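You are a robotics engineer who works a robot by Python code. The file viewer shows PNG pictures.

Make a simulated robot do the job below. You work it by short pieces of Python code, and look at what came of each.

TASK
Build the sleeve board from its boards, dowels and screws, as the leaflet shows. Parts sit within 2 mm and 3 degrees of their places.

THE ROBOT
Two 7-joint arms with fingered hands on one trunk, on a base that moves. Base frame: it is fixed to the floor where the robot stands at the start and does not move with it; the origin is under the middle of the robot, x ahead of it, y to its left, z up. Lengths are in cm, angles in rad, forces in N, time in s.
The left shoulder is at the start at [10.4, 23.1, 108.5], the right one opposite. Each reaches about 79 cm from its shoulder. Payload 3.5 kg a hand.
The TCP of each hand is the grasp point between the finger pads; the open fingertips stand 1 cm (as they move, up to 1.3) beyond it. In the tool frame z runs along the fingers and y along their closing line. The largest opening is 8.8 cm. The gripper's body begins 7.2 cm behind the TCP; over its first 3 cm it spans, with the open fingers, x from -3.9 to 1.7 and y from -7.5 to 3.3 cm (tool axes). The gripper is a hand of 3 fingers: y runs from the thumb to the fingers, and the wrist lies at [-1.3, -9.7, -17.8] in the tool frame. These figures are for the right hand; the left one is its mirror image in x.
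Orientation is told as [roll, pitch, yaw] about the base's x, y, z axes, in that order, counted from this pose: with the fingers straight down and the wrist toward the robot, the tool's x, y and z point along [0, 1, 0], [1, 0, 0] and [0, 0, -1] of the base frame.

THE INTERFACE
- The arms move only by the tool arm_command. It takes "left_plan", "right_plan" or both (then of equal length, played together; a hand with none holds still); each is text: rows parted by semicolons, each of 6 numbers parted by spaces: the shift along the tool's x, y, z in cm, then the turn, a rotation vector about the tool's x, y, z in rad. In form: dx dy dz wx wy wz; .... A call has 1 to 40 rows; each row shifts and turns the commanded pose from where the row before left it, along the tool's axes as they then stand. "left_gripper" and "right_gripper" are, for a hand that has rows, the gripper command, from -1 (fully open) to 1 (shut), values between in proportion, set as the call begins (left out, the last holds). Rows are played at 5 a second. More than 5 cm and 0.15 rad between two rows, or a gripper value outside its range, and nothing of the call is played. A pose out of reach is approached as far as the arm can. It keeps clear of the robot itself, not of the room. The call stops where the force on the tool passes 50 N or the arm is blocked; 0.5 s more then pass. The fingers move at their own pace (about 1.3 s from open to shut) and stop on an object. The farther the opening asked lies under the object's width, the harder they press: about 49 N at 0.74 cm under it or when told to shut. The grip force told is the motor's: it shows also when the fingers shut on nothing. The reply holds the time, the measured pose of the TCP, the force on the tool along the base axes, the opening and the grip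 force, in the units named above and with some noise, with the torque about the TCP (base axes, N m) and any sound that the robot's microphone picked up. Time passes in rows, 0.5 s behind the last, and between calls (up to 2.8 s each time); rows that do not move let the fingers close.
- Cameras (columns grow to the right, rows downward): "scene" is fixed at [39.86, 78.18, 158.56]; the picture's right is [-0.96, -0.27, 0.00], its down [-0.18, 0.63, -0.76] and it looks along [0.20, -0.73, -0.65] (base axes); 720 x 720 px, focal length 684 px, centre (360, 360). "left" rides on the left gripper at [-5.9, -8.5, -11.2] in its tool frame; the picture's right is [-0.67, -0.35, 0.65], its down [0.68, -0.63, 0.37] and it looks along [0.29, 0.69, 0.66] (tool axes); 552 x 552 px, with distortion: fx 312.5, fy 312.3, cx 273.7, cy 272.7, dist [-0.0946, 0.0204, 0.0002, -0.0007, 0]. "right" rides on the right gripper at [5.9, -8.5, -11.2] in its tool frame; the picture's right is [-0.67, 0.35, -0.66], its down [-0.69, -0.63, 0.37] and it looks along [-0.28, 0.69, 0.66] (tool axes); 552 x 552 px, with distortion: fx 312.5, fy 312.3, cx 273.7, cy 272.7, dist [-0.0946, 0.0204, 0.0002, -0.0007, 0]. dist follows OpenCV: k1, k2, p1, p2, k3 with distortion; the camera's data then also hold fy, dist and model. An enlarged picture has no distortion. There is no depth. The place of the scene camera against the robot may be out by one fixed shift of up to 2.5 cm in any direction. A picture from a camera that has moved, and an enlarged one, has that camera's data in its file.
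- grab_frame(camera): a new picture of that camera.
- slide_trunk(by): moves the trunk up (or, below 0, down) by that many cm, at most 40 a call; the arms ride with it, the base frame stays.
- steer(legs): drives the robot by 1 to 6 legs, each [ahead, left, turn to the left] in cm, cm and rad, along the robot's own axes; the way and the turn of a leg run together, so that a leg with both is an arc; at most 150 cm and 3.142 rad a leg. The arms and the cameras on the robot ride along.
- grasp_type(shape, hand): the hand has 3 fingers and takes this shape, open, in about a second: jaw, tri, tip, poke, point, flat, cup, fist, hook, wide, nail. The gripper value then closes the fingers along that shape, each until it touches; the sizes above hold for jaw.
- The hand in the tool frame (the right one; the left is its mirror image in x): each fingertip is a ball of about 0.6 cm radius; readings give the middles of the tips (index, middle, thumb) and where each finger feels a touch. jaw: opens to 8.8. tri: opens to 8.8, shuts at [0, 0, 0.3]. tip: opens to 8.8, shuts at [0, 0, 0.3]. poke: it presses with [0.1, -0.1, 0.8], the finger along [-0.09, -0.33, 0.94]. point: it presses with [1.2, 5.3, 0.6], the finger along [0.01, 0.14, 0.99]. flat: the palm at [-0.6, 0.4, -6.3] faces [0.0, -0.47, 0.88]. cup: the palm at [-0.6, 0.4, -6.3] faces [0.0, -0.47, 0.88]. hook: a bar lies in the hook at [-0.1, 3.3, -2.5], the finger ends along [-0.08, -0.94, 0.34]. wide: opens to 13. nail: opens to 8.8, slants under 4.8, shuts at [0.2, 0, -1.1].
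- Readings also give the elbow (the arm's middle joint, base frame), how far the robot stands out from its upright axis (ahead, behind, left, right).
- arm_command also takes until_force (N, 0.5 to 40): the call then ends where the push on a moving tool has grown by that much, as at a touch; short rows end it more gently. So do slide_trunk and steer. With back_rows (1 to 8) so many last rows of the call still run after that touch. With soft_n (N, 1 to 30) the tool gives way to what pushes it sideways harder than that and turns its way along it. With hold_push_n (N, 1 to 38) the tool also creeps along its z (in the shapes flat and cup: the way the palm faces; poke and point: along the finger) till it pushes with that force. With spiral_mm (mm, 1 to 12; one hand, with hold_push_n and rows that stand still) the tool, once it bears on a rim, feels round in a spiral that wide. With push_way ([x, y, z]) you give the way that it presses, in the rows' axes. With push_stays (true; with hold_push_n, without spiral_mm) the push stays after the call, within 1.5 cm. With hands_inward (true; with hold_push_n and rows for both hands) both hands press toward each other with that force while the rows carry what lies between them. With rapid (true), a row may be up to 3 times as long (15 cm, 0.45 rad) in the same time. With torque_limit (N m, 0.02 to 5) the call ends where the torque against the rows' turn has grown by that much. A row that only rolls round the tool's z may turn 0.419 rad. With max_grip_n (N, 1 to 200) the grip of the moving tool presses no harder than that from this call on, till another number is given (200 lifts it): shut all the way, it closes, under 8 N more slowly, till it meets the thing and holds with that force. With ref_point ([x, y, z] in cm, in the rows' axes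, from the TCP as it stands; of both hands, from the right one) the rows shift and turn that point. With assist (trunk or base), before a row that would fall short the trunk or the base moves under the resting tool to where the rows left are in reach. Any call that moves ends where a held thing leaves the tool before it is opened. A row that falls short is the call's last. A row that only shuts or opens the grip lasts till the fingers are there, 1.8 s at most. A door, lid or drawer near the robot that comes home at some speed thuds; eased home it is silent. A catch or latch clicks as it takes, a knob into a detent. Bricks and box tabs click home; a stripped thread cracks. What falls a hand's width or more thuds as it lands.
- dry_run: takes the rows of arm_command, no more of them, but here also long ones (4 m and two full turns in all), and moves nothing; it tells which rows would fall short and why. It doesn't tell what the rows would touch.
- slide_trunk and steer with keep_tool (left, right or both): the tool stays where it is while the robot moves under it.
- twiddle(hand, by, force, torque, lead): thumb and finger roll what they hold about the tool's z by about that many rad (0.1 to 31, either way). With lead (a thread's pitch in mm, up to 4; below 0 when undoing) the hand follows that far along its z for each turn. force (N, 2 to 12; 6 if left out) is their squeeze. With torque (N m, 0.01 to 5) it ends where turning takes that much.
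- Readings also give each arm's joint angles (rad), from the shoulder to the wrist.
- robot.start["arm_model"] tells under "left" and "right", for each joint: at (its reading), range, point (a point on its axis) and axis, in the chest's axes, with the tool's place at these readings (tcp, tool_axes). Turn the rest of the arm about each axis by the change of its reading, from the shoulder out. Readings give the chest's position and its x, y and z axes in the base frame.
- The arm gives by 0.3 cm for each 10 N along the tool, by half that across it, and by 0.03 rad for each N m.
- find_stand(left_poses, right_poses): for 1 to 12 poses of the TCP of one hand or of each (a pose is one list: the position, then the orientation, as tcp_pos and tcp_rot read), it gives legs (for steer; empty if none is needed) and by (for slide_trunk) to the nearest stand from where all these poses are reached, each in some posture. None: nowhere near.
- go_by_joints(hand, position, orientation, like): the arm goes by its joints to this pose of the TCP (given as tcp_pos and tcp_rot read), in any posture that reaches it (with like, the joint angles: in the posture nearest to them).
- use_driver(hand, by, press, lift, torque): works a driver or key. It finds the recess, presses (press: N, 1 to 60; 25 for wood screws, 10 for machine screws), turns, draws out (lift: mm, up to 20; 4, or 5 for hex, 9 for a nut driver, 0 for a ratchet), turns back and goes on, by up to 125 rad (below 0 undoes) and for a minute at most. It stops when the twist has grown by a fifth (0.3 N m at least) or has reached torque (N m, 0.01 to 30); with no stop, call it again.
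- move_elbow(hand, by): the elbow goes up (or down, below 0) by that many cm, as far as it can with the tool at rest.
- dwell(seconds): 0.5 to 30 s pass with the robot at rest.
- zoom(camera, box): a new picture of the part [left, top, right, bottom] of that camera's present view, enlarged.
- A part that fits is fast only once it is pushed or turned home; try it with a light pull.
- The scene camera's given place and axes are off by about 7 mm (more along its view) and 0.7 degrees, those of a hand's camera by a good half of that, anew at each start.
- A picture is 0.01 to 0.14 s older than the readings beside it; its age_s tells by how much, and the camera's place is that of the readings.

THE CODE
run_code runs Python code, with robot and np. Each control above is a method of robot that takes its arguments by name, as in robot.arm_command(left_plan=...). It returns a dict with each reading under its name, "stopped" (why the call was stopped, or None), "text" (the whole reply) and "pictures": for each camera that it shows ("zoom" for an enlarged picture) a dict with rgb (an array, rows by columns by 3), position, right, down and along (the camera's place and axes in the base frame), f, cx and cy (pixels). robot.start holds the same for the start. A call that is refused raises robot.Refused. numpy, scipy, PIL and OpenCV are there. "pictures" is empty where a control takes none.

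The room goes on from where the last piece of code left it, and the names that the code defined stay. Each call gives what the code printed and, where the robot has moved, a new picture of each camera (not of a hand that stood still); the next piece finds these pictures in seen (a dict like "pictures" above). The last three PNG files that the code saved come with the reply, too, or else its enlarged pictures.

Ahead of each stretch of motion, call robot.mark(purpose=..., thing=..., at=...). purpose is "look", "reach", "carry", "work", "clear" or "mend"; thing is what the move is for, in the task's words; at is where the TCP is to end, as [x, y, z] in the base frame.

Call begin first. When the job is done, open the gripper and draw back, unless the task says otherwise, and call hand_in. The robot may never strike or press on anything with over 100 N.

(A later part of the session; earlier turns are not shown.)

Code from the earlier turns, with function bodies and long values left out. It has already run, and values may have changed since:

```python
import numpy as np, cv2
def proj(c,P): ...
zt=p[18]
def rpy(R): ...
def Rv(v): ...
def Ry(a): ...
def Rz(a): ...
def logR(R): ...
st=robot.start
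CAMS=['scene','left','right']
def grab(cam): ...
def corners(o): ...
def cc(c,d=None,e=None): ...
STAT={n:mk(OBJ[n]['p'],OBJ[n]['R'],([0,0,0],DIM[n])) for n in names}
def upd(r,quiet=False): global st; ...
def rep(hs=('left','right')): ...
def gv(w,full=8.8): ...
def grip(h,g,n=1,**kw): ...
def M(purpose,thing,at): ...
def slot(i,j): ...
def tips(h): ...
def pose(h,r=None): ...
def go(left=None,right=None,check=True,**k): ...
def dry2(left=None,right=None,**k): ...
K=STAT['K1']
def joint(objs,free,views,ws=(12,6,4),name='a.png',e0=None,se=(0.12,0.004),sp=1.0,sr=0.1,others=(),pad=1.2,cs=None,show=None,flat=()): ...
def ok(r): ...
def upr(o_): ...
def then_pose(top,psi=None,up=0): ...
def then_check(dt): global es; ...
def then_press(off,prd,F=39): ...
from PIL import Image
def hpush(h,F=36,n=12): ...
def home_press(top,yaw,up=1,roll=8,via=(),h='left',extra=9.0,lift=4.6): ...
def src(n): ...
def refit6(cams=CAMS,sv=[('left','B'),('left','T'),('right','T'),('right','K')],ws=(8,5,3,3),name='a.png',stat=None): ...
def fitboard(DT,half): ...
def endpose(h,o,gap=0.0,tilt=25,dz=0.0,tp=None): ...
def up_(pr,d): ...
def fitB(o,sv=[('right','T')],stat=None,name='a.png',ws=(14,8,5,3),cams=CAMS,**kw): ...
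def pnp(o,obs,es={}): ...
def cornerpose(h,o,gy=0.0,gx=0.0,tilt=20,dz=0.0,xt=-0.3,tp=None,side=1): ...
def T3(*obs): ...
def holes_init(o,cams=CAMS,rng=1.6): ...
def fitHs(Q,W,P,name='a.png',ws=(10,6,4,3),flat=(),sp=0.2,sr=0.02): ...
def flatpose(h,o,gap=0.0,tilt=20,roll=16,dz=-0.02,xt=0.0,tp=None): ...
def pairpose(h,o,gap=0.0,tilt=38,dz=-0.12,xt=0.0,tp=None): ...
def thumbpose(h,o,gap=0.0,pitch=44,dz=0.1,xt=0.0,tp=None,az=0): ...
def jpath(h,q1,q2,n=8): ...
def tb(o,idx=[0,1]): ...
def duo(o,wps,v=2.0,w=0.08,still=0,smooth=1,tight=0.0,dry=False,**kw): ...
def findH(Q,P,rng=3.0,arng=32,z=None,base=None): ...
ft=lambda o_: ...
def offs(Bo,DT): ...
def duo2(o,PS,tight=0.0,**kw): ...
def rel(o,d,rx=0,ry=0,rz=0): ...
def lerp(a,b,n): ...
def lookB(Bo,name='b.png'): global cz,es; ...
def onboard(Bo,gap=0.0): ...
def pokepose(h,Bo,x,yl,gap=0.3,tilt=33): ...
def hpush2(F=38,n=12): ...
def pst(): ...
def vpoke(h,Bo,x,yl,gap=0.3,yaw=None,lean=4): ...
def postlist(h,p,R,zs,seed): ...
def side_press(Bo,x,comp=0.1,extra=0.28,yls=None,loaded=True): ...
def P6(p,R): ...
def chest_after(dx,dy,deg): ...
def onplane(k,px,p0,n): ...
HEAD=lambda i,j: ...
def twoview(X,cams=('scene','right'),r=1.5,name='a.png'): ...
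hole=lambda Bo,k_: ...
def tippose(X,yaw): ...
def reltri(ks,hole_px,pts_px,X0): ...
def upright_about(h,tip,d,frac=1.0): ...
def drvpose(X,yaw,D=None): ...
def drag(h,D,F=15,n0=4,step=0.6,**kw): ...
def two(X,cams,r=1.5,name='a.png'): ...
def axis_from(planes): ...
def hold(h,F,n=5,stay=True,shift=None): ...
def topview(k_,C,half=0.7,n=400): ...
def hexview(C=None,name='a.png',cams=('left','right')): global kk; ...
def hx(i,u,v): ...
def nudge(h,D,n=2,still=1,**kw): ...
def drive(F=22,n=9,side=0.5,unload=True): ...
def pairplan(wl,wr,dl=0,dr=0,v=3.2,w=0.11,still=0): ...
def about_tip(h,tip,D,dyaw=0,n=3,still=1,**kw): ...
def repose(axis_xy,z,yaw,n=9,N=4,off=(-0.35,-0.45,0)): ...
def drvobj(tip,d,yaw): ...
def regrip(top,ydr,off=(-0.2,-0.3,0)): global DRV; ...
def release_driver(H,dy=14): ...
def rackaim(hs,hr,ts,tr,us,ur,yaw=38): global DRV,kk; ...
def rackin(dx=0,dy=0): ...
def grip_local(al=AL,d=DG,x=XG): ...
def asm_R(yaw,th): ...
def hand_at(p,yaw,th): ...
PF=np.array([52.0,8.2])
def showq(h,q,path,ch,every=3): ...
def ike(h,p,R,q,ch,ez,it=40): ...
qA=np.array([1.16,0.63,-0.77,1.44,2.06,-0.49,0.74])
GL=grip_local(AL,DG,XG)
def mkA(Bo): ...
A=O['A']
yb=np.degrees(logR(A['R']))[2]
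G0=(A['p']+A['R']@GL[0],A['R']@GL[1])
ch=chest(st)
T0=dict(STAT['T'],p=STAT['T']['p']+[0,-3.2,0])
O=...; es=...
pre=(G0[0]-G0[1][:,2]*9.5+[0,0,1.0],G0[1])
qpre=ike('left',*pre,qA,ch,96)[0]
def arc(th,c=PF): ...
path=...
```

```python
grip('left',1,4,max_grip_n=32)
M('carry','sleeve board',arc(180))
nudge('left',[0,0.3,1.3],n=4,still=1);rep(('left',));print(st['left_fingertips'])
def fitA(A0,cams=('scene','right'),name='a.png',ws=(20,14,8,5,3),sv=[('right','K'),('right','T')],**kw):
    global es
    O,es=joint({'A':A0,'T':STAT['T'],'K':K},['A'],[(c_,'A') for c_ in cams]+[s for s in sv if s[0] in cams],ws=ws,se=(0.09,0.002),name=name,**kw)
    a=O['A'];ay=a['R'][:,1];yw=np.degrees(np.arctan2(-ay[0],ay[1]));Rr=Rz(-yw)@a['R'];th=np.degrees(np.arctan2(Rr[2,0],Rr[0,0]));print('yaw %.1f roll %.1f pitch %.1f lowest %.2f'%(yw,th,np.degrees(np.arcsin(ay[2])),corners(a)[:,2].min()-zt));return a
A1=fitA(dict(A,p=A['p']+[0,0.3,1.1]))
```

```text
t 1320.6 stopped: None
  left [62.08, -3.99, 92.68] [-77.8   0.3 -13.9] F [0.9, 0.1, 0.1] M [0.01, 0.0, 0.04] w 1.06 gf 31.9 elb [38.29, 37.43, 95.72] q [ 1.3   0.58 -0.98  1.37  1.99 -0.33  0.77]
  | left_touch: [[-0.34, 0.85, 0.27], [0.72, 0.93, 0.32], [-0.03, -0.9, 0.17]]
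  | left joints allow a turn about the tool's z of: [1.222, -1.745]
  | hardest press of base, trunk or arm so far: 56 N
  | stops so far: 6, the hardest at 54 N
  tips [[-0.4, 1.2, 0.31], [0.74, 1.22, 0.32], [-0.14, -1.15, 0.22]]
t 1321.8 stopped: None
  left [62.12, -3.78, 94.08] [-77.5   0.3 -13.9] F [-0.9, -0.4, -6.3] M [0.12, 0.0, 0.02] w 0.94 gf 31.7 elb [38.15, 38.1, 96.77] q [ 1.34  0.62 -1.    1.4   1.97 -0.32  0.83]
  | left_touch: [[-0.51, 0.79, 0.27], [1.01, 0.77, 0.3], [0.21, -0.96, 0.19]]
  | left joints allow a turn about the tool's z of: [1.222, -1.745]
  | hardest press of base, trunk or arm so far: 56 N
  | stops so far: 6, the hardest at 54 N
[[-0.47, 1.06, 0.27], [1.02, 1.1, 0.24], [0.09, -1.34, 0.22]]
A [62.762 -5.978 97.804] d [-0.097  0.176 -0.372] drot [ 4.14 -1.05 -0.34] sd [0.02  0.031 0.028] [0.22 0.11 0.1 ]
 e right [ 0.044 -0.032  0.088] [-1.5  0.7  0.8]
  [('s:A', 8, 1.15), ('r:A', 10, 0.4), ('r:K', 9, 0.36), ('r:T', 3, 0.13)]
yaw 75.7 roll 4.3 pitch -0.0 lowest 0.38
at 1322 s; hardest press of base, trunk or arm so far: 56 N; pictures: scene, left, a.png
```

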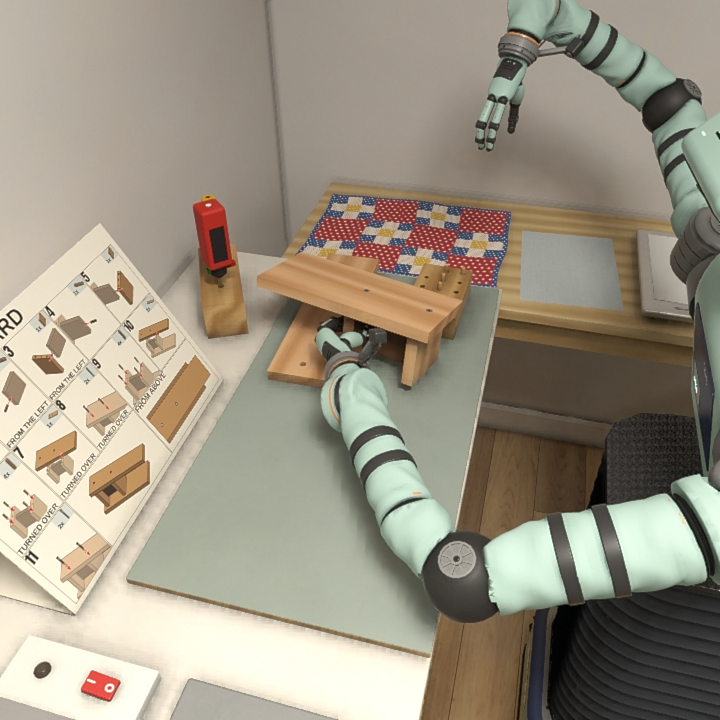

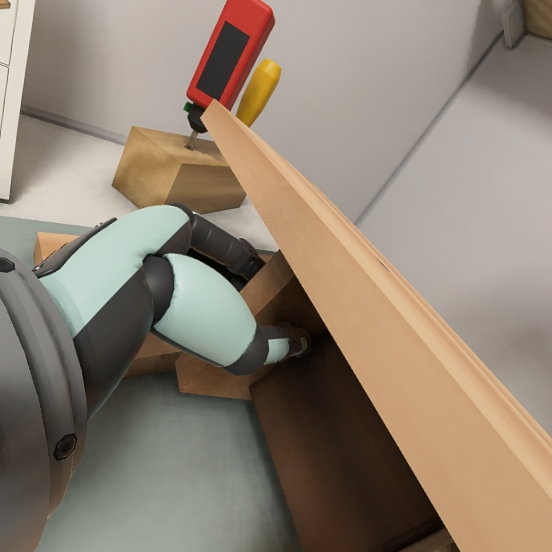

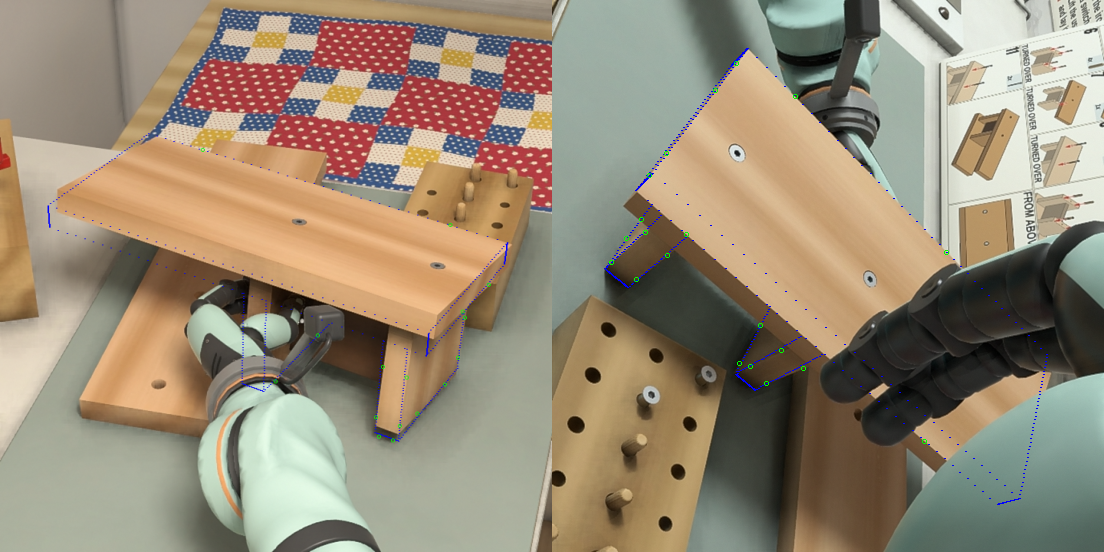

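```python
def A_from_hand(th,yaw=yb):
    p,R=pose('left');Ra=asm_R(yaw,th);a=dict(A);a['R']=Ra;a['p']=p-Ra@GL[0];return a
print(pose('left'))
A1=fitA(A_from_hand(9));print(A1['p'],A1['R'].T@(pose('left')[0]-A1['p']))
```

```text
(array([62.12, -3.78, 94.08]), array([[ 0.047,  0.971, -0.235],
       [ 0.211, -0.24 , -0.948],
       [-0.976, -0.005, -0.216]]))
A [62.503 -6.902 97.819] d [-0.152  0.112 -0.239] drot [ 1.65 -0.47 -0.36] sd [0.01  0.021 0.016] [0.11 0.06 0.07]
 e right [ 0.04  -0.03   0.078] [-1.5  0.9  1.1]
  [('s:A', 16, 0.16), ('r:A', 11, 0.2), ('r:K', 9, 0.31), ('r:T', 3, 0.22)]
yaw 75.7 roll 10.7 pitch -0.1 lowest -0.02
[62.503 -6.902 97.819] [ 2.184  1.147 -4.217]
at 1322 s; hardest press of base, trunk or arm so far: 56 N; pictures: a.png
```

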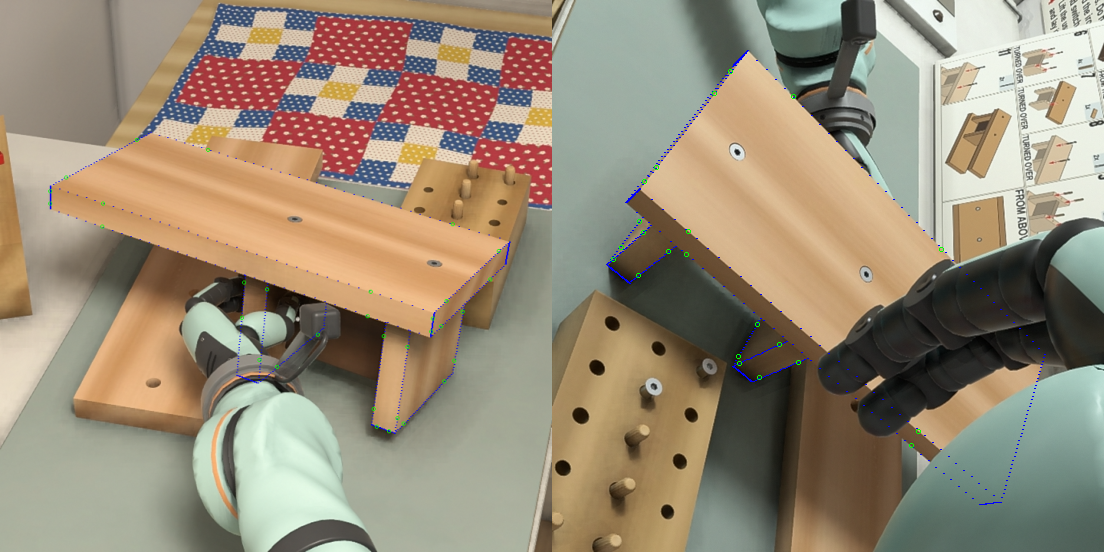

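```python
robot.mark(purpose='carry',thing='base board with posts (turn over)',at=[57,9,101])
wp=[(path[1][0]+[0,0,1.5],path[1][1]),path[2],path[3],path[4]]
print(dry2(left=wp))
r=go(left=wp,v=2.2,w=0.09,still=2)
print(tips('left'))
```

```text
every row is in reach
left fingertips at the last pose, as now bent (base frame): [[56.9, 8.1, 100.3], [58.1, 8.2, 101.1], [56.9, 10.4, 100.7]]
rows 32
t 1328.5 stopped: None
  left [57.11, 9.11, 100.79] [ 34.   -0.5 -80.3] F [-1.7, 0.5, -8.6] M [-0.1, 0.05, -0.06] w 0.88 gf 32.0 elb [36.64, 44.34, 114.99] q [ 1.88  1.04 -1.27  1.94  1.58 -1.05  0.19]
  | left_touch: [[-0.68, 0.69, 0.37], [0.5, 0.68, 0.28], [-0.21, -1.09, 0.24]]
  | left joints allow a turn about the tool's z of: [4.363, -1.745]
  | hardest press of base, trunk or arm so far: 56 N
  | stops so far: 6, the hardest at 54 N
[[ 56.898   8.003 100.169]
 [ 57.914   8.224 100.882]
 [ 56.8    10.485 100.548]]
at 1329 s; hardest press of base, trunk or arm so far: 56 N; pictures: scene, left
```

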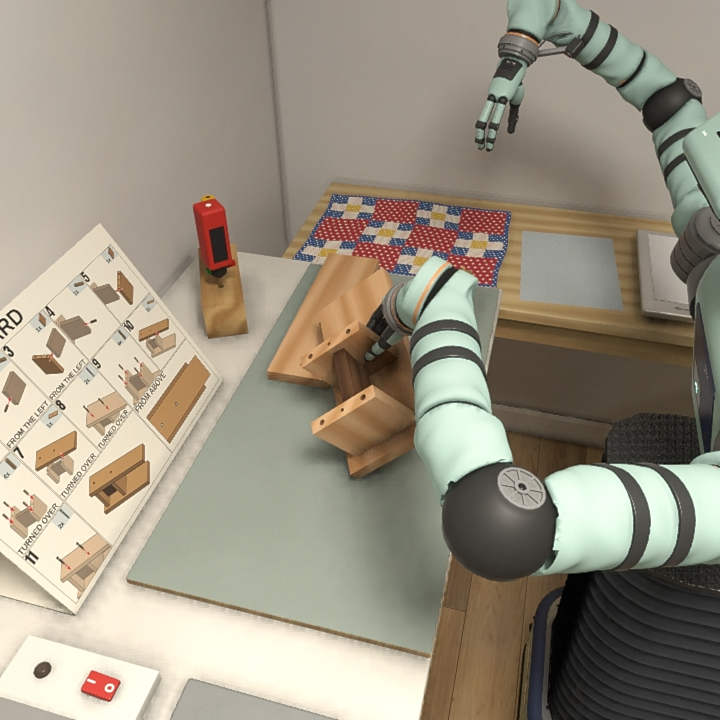

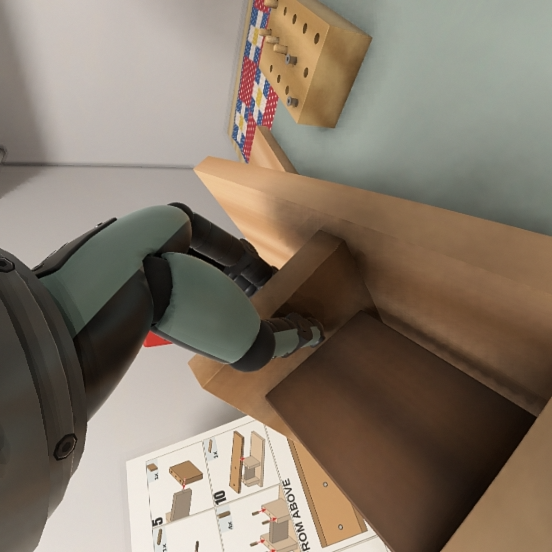

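```python
A2=fitA(A_from_hand(132,10),cams=('scene','left'),sv=[('left','K')]);print(A2['p'],A2['R'].T@(pose('left')[0]-A2['p']))
```

```text
A [55.654  9.898 95.936] d [-0.01   2.363 -0.163] drot [22.13 -2.2  16.72] sd [0.245 0.175 0.115] [1.37 1.09 1.82]
 e left [-0.058  0.057  0.038] [0.7 0.1 1.7]
  [('s:A', 3, 0.15), ('l:A', 2, 0.54), ('l:K', 8, 0.13)]
yaw 28.6 roll 143.2 pitch 20.1 lowest -0.87
[55.654  9.898 95.936] [ 2.433  0.367 -4.499]
at 1331 s; hardest press of base, trunk or arm so far: 56 N; pictures: a.png
```

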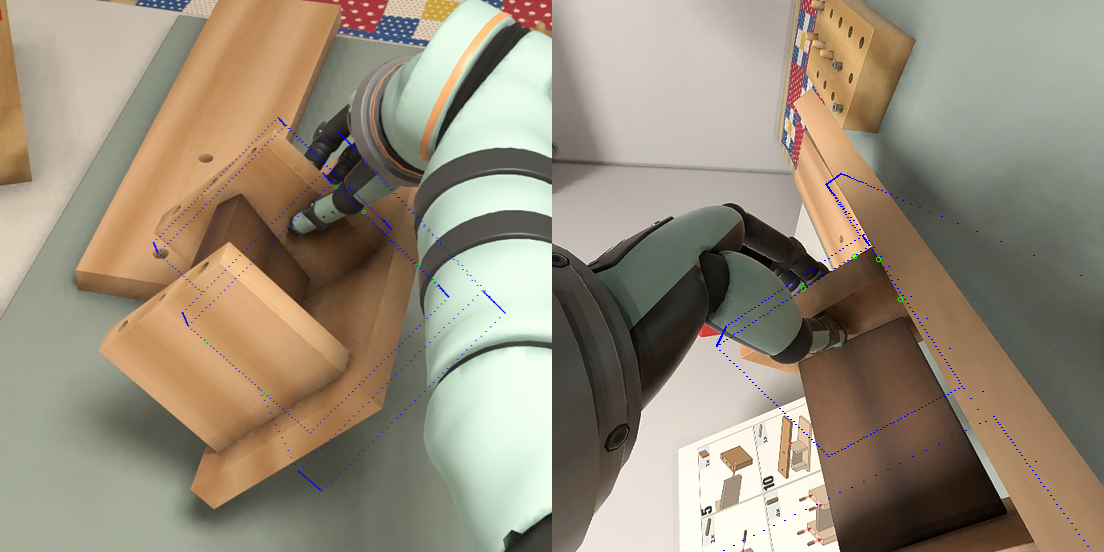

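```python
cs=grab('scene');cl=grab('left');cr=grab('right')
z=robot.zoom(camera='scene',box=[250,260,490,500])['pictures']['zoom']
Image.fromarray(np.hstack([np.array(Image.fromarray(z['rgb']).resize((720,720))),np.pad(cl['rgb'],((0,168),(0,0),(0,0))),np.pad(cr['rgb'],((0,168),(0,0),(0,0)))])).save('a.png')
r=upd(robot.dwell(seconds=0.5),True);rep(('left',))
```

```text
t 1331.2 stopped: None
  left [57.11, 9.11, 100.79] [ 34.   -0.5 -80.2] F [0.2, -0.3, -7.6] M [-0.13, 0.05, -0.01] w 0.87 gf 31.8 elb [36.64, 44.34, 114.99] q [ 1.88  1.04 -1.27  1.94  1.57 -1.05  0.19]
  | left_touch: [[-0.47, 0.75, 0.41], [1.15, 0.79, 0.3], [0.46, -1.01, 0.25]]
  | hardest press of base, trunk or arm so far: 56 N
  | stops so far: 6, the hardest at 54 N
at 1332 s; hardest press of base, trunk or arm so far: 56 N; pictures: scene, a.png
```

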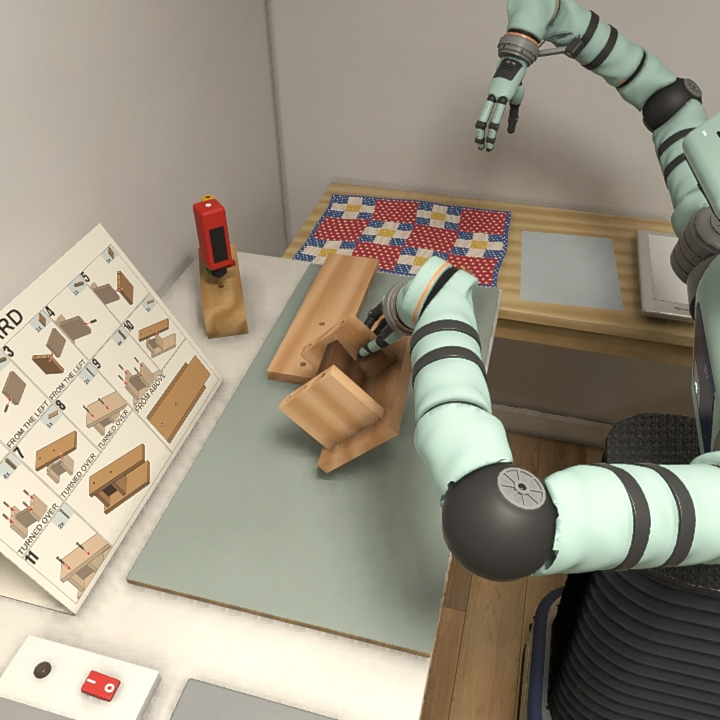

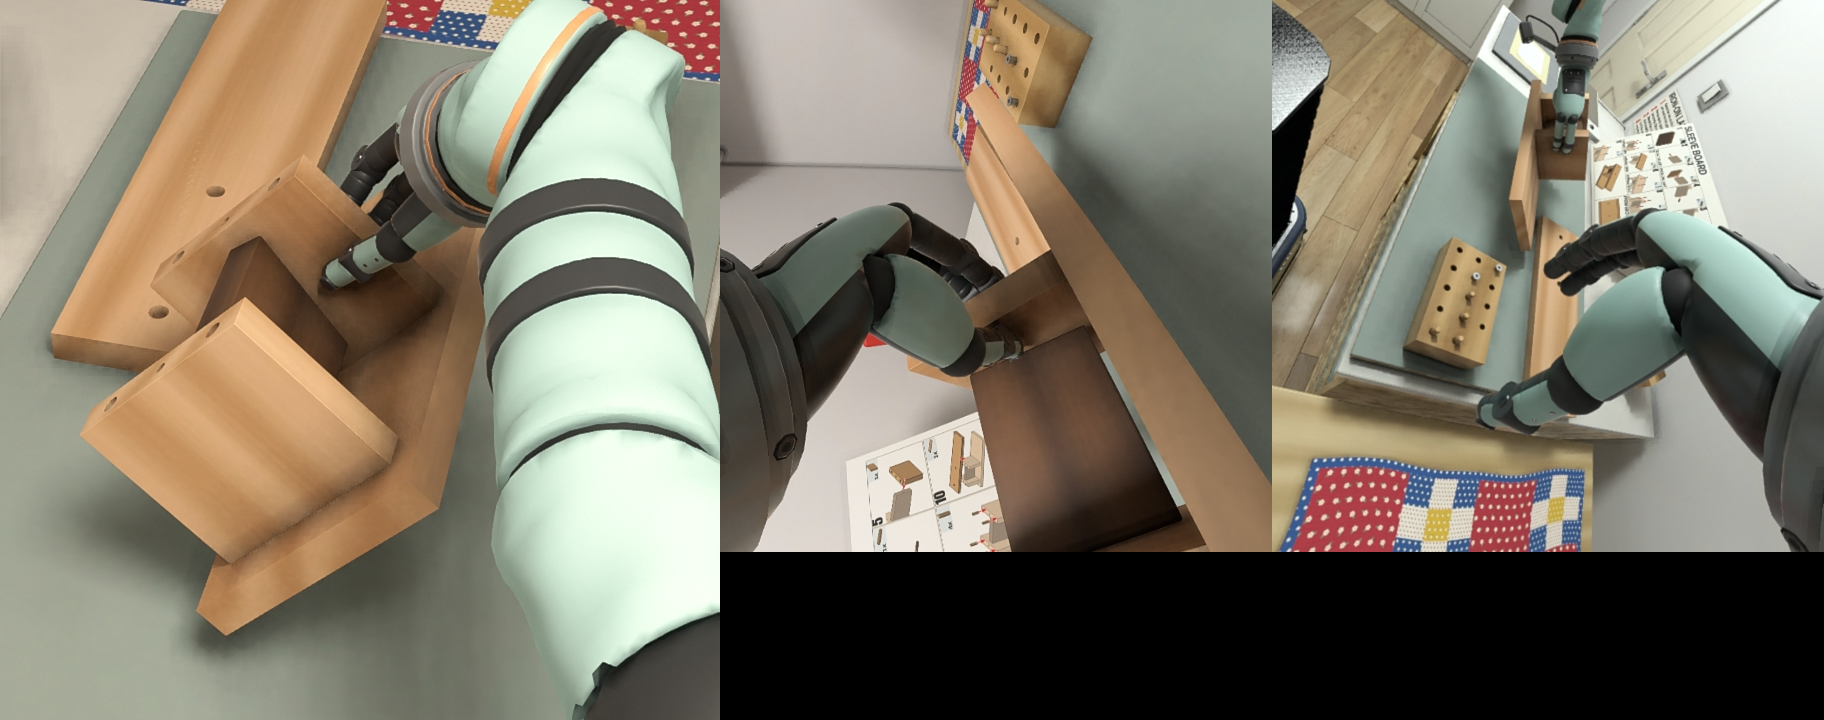

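```python
from scipy.optimize import least_squares
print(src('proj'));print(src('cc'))
z['cam']='scene';zc=cc(z);sc=z['rgb'].shape[0]/720
Pm=np.array([[-5,13,-9.9],[5,13,-9.9],[5,13,-0.9],[-5,13,-0.9],[-6.5,15,-0.9],[-6.5,15,0.9],[6.5,15,0.9],[5,0.4,-9.9]])
uv=np.array([[80,434],[232,315],[390,463],[232,563],[197,610],[226,634],[438,508],[303,155]])*sc
a0=A_from_hand(132,10)
def f_(x):
    R=Rv(x[3:])@a0['R'];X=a0['p']+x[:3]+Pm@R.T
    return np.concatenate([(np.array([proj(zc,q) for q in X]).reshape(-1,2)-uv).ravel()])
s=least_squares(f_,np.zeros(6));print(s.x,s.fun.round(1))
a1=dict(a0);a1['R']=Rv(s.x[3:])@a0['R'];a1['p']=a0['p']+s.x[:3]
A2=fitA(a1,cams=('scene','left','right'),sv=[('left','K'),('right','K'),('right','T')]);print(A2['p'],A2['R'].T@(pose('left')[0]-A2['p']))
```

```text
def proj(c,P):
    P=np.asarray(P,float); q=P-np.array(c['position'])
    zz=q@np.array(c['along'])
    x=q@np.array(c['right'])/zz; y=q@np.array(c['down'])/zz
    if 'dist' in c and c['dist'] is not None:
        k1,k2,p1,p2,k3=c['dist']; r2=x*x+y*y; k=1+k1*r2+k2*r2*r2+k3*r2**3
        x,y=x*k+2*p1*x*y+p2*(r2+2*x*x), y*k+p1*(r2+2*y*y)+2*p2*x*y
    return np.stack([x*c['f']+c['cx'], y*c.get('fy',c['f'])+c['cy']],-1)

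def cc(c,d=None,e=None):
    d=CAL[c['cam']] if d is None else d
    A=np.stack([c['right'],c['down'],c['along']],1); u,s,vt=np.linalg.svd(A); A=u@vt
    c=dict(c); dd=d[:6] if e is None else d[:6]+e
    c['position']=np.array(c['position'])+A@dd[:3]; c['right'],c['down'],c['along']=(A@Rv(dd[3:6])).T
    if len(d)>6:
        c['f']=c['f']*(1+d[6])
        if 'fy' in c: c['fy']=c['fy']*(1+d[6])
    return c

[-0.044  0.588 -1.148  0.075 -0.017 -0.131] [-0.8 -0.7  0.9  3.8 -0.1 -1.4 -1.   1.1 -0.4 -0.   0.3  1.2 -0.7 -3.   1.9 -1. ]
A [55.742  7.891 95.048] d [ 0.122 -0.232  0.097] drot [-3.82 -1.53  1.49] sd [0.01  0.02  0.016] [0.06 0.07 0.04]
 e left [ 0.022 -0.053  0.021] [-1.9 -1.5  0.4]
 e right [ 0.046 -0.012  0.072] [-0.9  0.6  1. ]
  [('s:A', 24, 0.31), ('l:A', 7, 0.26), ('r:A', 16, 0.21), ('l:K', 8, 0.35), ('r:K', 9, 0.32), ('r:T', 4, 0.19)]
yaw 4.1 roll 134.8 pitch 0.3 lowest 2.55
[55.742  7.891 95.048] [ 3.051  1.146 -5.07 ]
at 1332 s; hardest press of base, trunk or arm so far: 56 N; pictures: a.png
```

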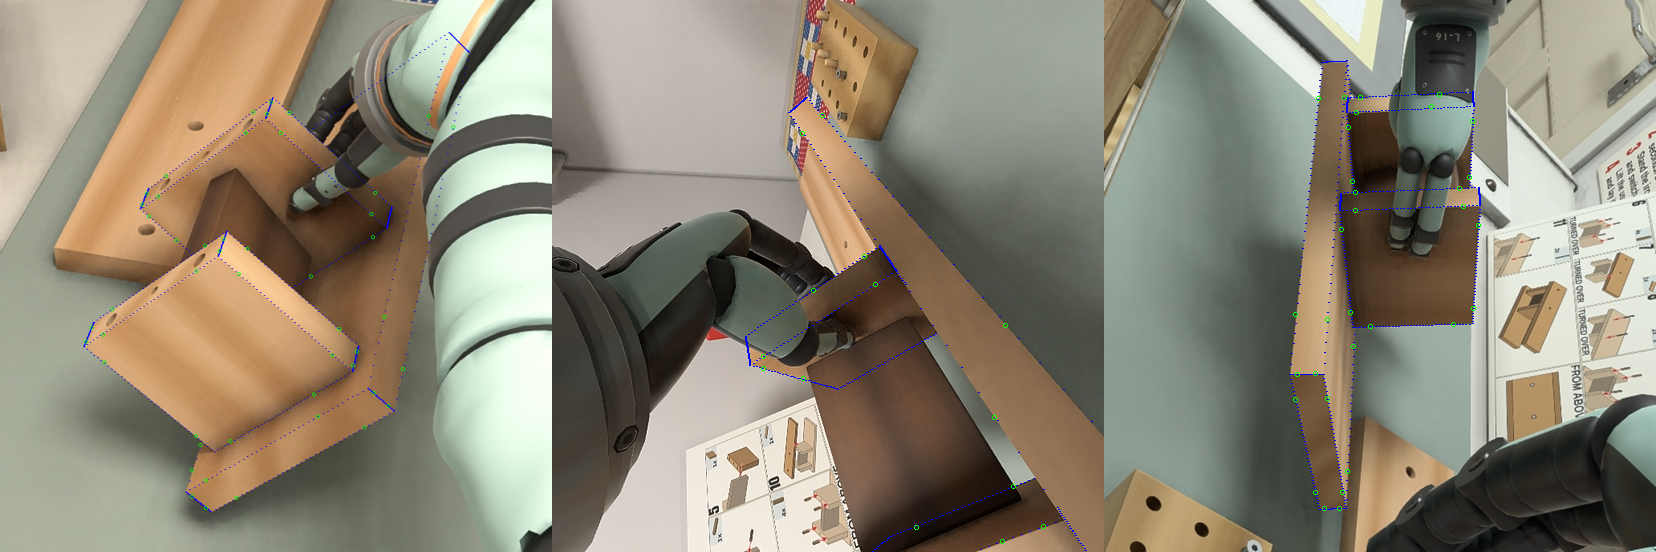

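```python
g2=A2['R'].T@(pose('left')[0]-A2['p'])
def arc2(th): return np.array([58.5,8.05,zt])-Ry(-th)@np.array([-6.5-g2[0],0,0.9-g2[2]])
wp=[hand_at(arc2(136)+[0,0,0.5],6,113),hand_at(arc2(147),6,119),hand_at(arc2(158),6,125),hand_at(arc2(169),6,130),hand_at(arc2(178),6,134)]
print([w[0] for w in wp]);print(dry2(left=wp))
robot.mark(purpose='carry',thing='base board with posts (turn over)',at=list(wp[-1][0].round(1)))
r=go(left=wp,v=0.9,w=0.06,still=2)
print(tips('left'))
```

```text
[array([55.777,  8.05 , 98.604]), array([53.742,  8.05 , 97.384]), array([51.881,  8.05 , 96.288]), array([50.264,  8.05 , 94.858]), array([49.163,  8.05 , 93.475])]
every row is in reach
left fingertips at the last pose, as now bent (base frame): [[49.0, 7.0, 92.8], [49.8, 6.9, 93.9], [49.2, 9.4, 93.6]]
rows 17
t 1335.3 stopped: None
  left [48.84, 7.98, 93.5] [ 56.    0.3 -84.4] F [-2.0, -2.1, -3.3] M [0.05, -0.05, -0.07] w 0.9 gf 31.9 elb [37.25, 44.57, 107.97] q [ 1.65  0.97 -1.34  2.42  0.79 -1.37  0.68]
  | left_touch: [[-0.61, 0.79, 0.34], [0.71, 0.73, 0.32], [-0.24, -1.06, 0.19]]
  | left joints allow a turn about the tool's z of: [3.142, -2.443]
  | hardest press of base, trunk or arm so far: 56 N
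  | stops so far: 6, the hardest at 54 N
[[48.892  7.044 92.882]
 [49.562  6.923 93.886]
 [48.79   9.243 93.241]]
at 1335 s; hardest press of base, trunk or arm so far: 56 N; pictures: scene, left
```

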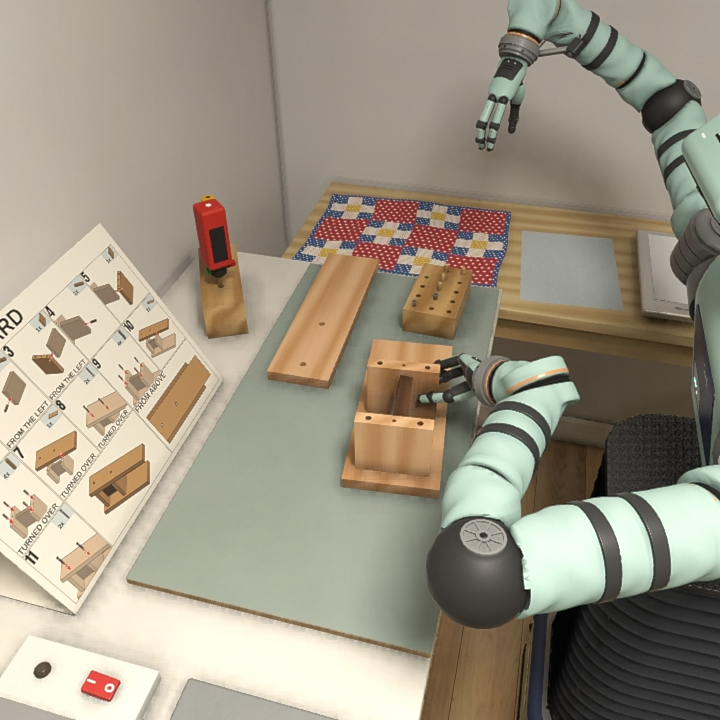

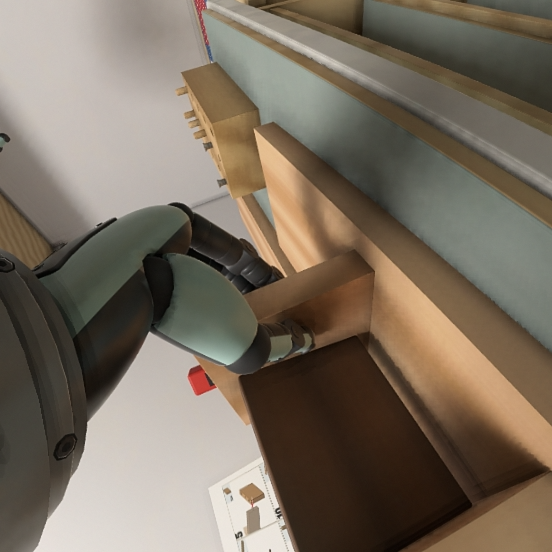

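```python
a1=dict(A2);a1['R']=asm_R(0,178);a1['p']=pose('left')[0]-a1['R']@g2
A3=fitA(a1,cams=('scene','left','right'),sv=[('left','K'),('right','K'),('right','T')]);print(A3['p'],A3['R'].T@(pose('left')[0]-A3['p']),corners(A3)[:8,2]-zt)
```

```text
A [51.983  7.222 88.103] d [ 0.271  0.388 -0.223] drot [ 0.05 -1.79  6.05] sd [0.01  0.017 0.014] [0.04 0.07 0.04]
 e left [-0.097 -0.024  0.009] [-1.7 -0.1  1.3]
 e right [ 0.07  -0.002  0.04 ] [-0.5  0.1  0.7]
  [('s:A', 17, 0.22), ('l:A', 11, 0.25), ('r:A', 16, 0.29), ('l:K', 9, 0.3), ('r:K', 9, 0.44), ('r:T', 4, 0.21)]
yaw 6.1 roll 179.8 pitch -0.0 lowest -0.01
[51.983  7.222 88.103] [ 3.065  1.081 -5.386] [ 1.817  0.017  1.791 -0.008  1.865  0.065  1.839  0.039]
at 1335 s; hardest press of base, trunk or arm so far: 56 N; pictures: a.png
```

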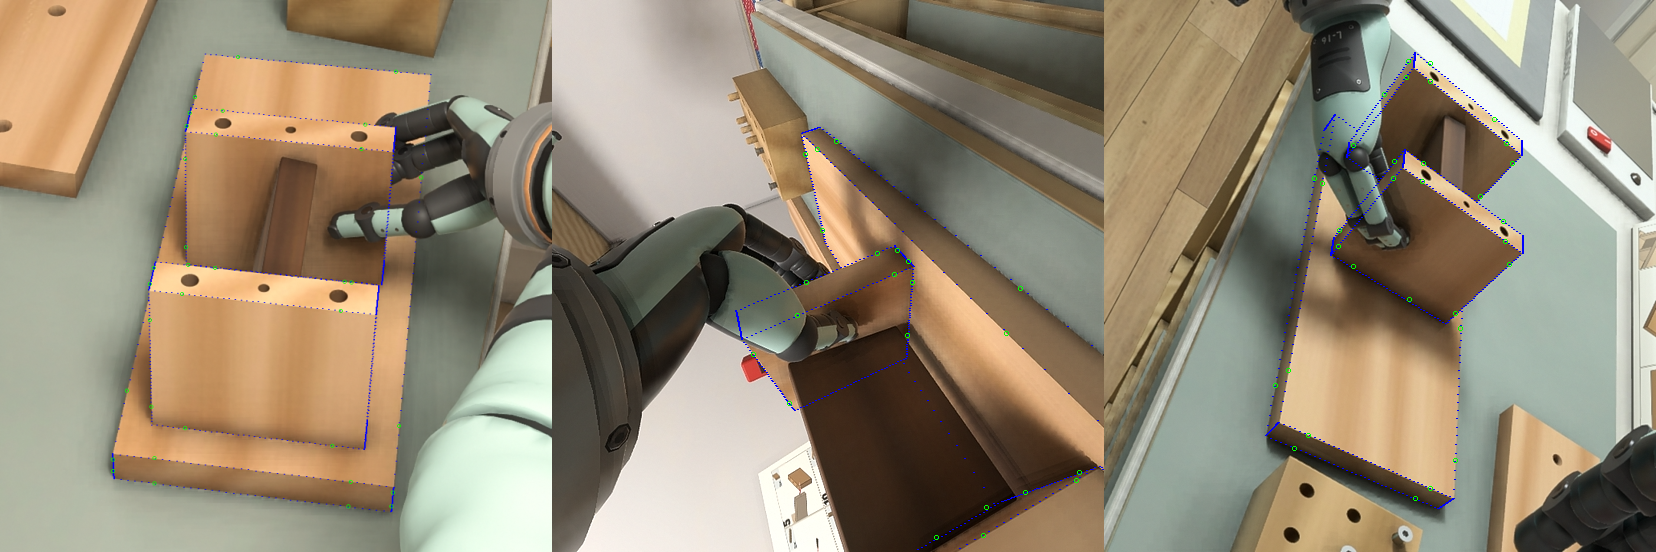

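```python
print(HEAD(0,1),HEAD(1,2),[slot(*ij) for ij in [(0,0),(0,-1),(-1,-2),(0,-2)]])
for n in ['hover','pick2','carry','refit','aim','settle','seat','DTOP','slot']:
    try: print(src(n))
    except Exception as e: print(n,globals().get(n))
```

```text
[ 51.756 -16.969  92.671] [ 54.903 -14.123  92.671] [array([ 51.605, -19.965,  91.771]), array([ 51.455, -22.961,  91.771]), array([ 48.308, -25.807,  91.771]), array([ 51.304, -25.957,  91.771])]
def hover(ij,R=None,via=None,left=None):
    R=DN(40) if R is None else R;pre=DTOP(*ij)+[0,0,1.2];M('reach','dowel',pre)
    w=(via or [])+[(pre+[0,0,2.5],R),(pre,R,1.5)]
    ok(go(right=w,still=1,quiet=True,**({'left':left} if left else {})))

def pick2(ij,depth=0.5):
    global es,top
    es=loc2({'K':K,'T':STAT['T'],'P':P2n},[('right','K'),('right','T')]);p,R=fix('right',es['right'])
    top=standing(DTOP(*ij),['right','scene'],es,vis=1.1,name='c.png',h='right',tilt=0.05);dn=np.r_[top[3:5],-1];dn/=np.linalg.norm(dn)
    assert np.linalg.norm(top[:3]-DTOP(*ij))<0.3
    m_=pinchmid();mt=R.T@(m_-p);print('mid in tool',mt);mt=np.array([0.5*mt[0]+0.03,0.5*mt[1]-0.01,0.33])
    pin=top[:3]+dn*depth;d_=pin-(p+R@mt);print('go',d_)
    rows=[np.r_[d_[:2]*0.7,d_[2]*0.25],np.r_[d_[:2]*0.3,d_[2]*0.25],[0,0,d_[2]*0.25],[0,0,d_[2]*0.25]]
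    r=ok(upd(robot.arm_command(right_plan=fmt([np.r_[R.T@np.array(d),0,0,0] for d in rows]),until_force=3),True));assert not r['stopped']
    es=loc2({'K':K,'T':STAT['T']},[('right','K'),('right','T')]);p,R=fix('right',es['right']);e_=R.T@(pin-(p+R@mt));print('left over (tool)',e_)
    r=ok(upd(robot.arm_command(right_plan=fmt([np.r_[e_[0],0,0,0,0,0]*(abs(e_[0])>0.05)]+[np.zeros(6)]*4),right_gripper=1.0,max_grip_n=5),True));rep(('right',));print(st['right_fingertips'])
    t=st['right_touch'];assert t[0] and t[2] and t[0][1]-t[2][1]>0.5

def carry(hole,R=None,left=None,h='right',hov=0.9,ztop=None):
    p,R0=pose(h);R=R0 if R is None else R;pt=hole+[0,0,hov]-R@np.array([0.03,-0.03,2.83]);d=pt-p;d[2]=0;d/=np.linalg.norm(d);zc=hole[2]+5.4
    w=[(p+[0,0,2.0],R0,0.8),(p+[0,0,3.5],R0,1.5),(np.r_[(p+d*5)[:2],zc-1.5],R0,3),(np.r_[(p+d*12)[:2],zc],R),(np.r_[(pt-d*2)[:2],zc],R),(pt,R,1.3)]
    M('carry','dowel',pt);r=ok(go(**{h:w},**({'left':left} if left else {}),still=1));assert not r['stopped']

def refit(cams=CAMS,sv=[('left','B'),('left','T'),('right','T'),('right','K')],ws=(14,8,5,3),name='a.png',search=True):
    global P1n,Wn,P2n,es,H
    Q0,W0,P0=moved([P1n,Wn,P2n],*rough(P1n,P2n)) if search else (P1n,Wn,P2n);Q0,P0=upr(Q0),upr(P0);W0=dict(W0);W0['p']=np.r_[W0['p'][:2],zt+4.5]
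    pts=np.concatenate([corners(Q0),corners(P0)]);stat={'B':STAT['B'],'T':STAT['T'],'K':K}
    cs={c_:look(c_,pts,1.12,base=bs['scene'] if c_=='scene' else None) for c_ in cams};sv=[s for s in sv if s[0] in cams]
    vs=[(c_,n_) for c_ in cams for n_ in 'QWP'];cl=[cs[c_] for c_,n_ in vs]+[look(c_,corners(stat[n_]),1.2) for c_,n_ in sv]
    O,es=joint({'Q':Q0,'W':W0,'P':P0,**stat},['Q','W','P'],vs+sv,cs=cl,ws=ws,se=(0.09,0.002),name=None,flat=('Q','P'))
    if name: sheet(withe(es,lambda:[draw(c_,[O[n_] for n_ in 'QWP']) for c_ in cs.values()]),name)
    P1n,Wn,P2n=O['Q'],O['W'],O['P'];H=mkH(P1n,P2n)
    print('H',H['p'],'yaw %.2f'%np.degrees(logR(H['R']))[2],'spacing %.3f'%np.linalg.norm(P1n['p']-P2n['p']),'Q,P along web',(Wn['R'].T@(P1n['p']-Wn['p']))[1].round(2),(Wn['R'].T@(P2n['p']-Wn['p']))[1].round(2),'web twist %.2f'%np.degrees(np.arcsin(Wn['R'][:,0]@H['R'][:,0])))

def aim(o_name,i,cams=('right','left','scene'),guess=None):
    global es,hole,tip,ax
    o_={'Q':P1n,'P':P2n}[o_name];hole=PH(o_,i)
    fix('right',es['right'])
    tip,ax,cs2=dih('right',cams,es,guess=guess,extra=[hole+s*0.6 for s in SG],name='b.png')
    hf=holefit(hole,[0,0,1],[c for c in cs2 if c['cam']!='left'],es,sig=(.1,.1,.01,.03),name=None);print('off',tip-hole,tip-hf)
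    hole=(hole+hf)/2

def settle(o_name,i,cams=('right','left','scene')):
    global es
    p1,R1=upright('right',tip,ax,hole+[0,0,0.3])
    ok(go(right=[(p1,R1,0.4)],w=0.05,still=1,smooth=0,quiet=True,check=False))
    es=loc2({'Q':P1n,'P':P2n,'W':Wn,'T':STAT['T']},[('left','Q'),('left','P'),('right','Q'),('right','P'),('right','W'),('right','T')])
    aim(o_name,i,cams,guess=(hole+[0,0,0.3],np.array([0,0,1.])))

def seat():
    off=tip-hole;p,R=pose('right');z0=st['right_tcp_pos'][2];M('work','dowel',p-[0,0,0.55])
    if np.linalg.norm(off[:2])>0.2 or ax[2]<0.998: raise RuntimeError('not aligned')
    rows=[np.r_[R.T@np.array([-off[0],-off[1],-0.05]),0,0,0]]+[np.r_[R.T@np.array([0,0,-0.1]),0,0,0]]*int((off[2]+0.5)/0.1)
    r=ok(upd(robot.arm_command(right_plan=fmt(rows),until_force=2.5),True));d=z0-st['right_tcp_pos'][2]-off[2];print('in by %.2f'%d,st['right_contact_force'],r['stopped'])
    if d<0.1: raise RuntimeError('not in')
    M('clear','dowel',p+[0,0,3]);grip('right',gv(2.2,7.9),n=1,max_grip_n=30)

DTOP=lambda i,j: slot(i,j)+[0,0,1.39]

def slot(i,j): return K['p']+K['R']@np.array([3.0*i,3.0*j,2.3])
at 1335 s; hardest press of base, trunk or arm so far: 56 N; pictures: none, as the robot has not moved
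```

```python
p,R=pose('left');Q_=Rz(-5.5);c1=np.array([56.0,13.2,A3['p'][2]]);p1=c1+Q_@(p-A3['p']);print(p1,dry2(left=[(p1,Q_@R)]))
M('carry','base board with posts',p1)
r=go(left=[(p1,Q_@R)],v=1.0,w=0.05,still=1)
a1=dict(A3);a1['R']=Q_@A3['R'];a1['p']=c1
A4=fitA(a1,cams=('scene','left','right'),sv=[('left','K'),('right','K'),('right','T')]);print(A4['p'],A4['R'].T@(pose('left')[0]-A4['p']),corners(A4)[:8,2]-zt)
```

```text
[52.944 14.256 93.5  ] every row is in reach
left fingertips at the last pose, as now bent (base frame): [[53.1, 13.3, 92.9], [53.7, 13.3, 93.9], [53.1, 15.6, 93.2]]
rows 11
t 1337.7 stopped: None
  left [52.9, 14.36, 93.57] [ 56.    0.3 -90. ] F [-1.1, -0.9, -4.7] M [0.01, -0.03, -0.03] w 0.9 gf 31.7 elb [31.93, 51.49, 110.03] q [ 1.61  1.27 -1.37  2.35  0.7  -0.83  0.33]
  | left_touch: [[-0.48, 0.83, 0.27], [0.73, 0.75, 0.26], [-0.13, -1.02, 0.2]]
  | left joints allow a turn about the tool's z of: [5.061, -2.618]
  | hardest press of base, trunk or arm so far: 56 N
  | stops so far: 6, the hardest at 54 N
A [56.003 13.219 88.136] d [0.003 0.019 0.033] drot [-0.04  0.41  1.27] sd [0.009 0.018 0.016] [0.04 0.06 0.04]
 e left [0.    0.037 0.086] [-0.9  1.   0.9]
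 e right [ 0.077 -0.001  0.05 ] [-0.8  0.1  1.4]
  [('s:A', 25, 0.21), ('l:A', 8, 0.23), ('r:A', 16, 0.26), ('l:K', 9, 0.32), ('r:K', 9, 0.41), ('r:T', 4, 0.17)]
yaw 1.8 roll 179.4 pitch -0.1 lowest -0.03
[56.003 13.219 88.136] [ 3.124  1.232 -5.402] [ 1.812  0.012  1.77  -0.03   1.952  0.152  1.91   0.11 ]
at 1338 s; hardest press of base, trunk or arm so far: 56 N; pictures: scene, left, a.png
```

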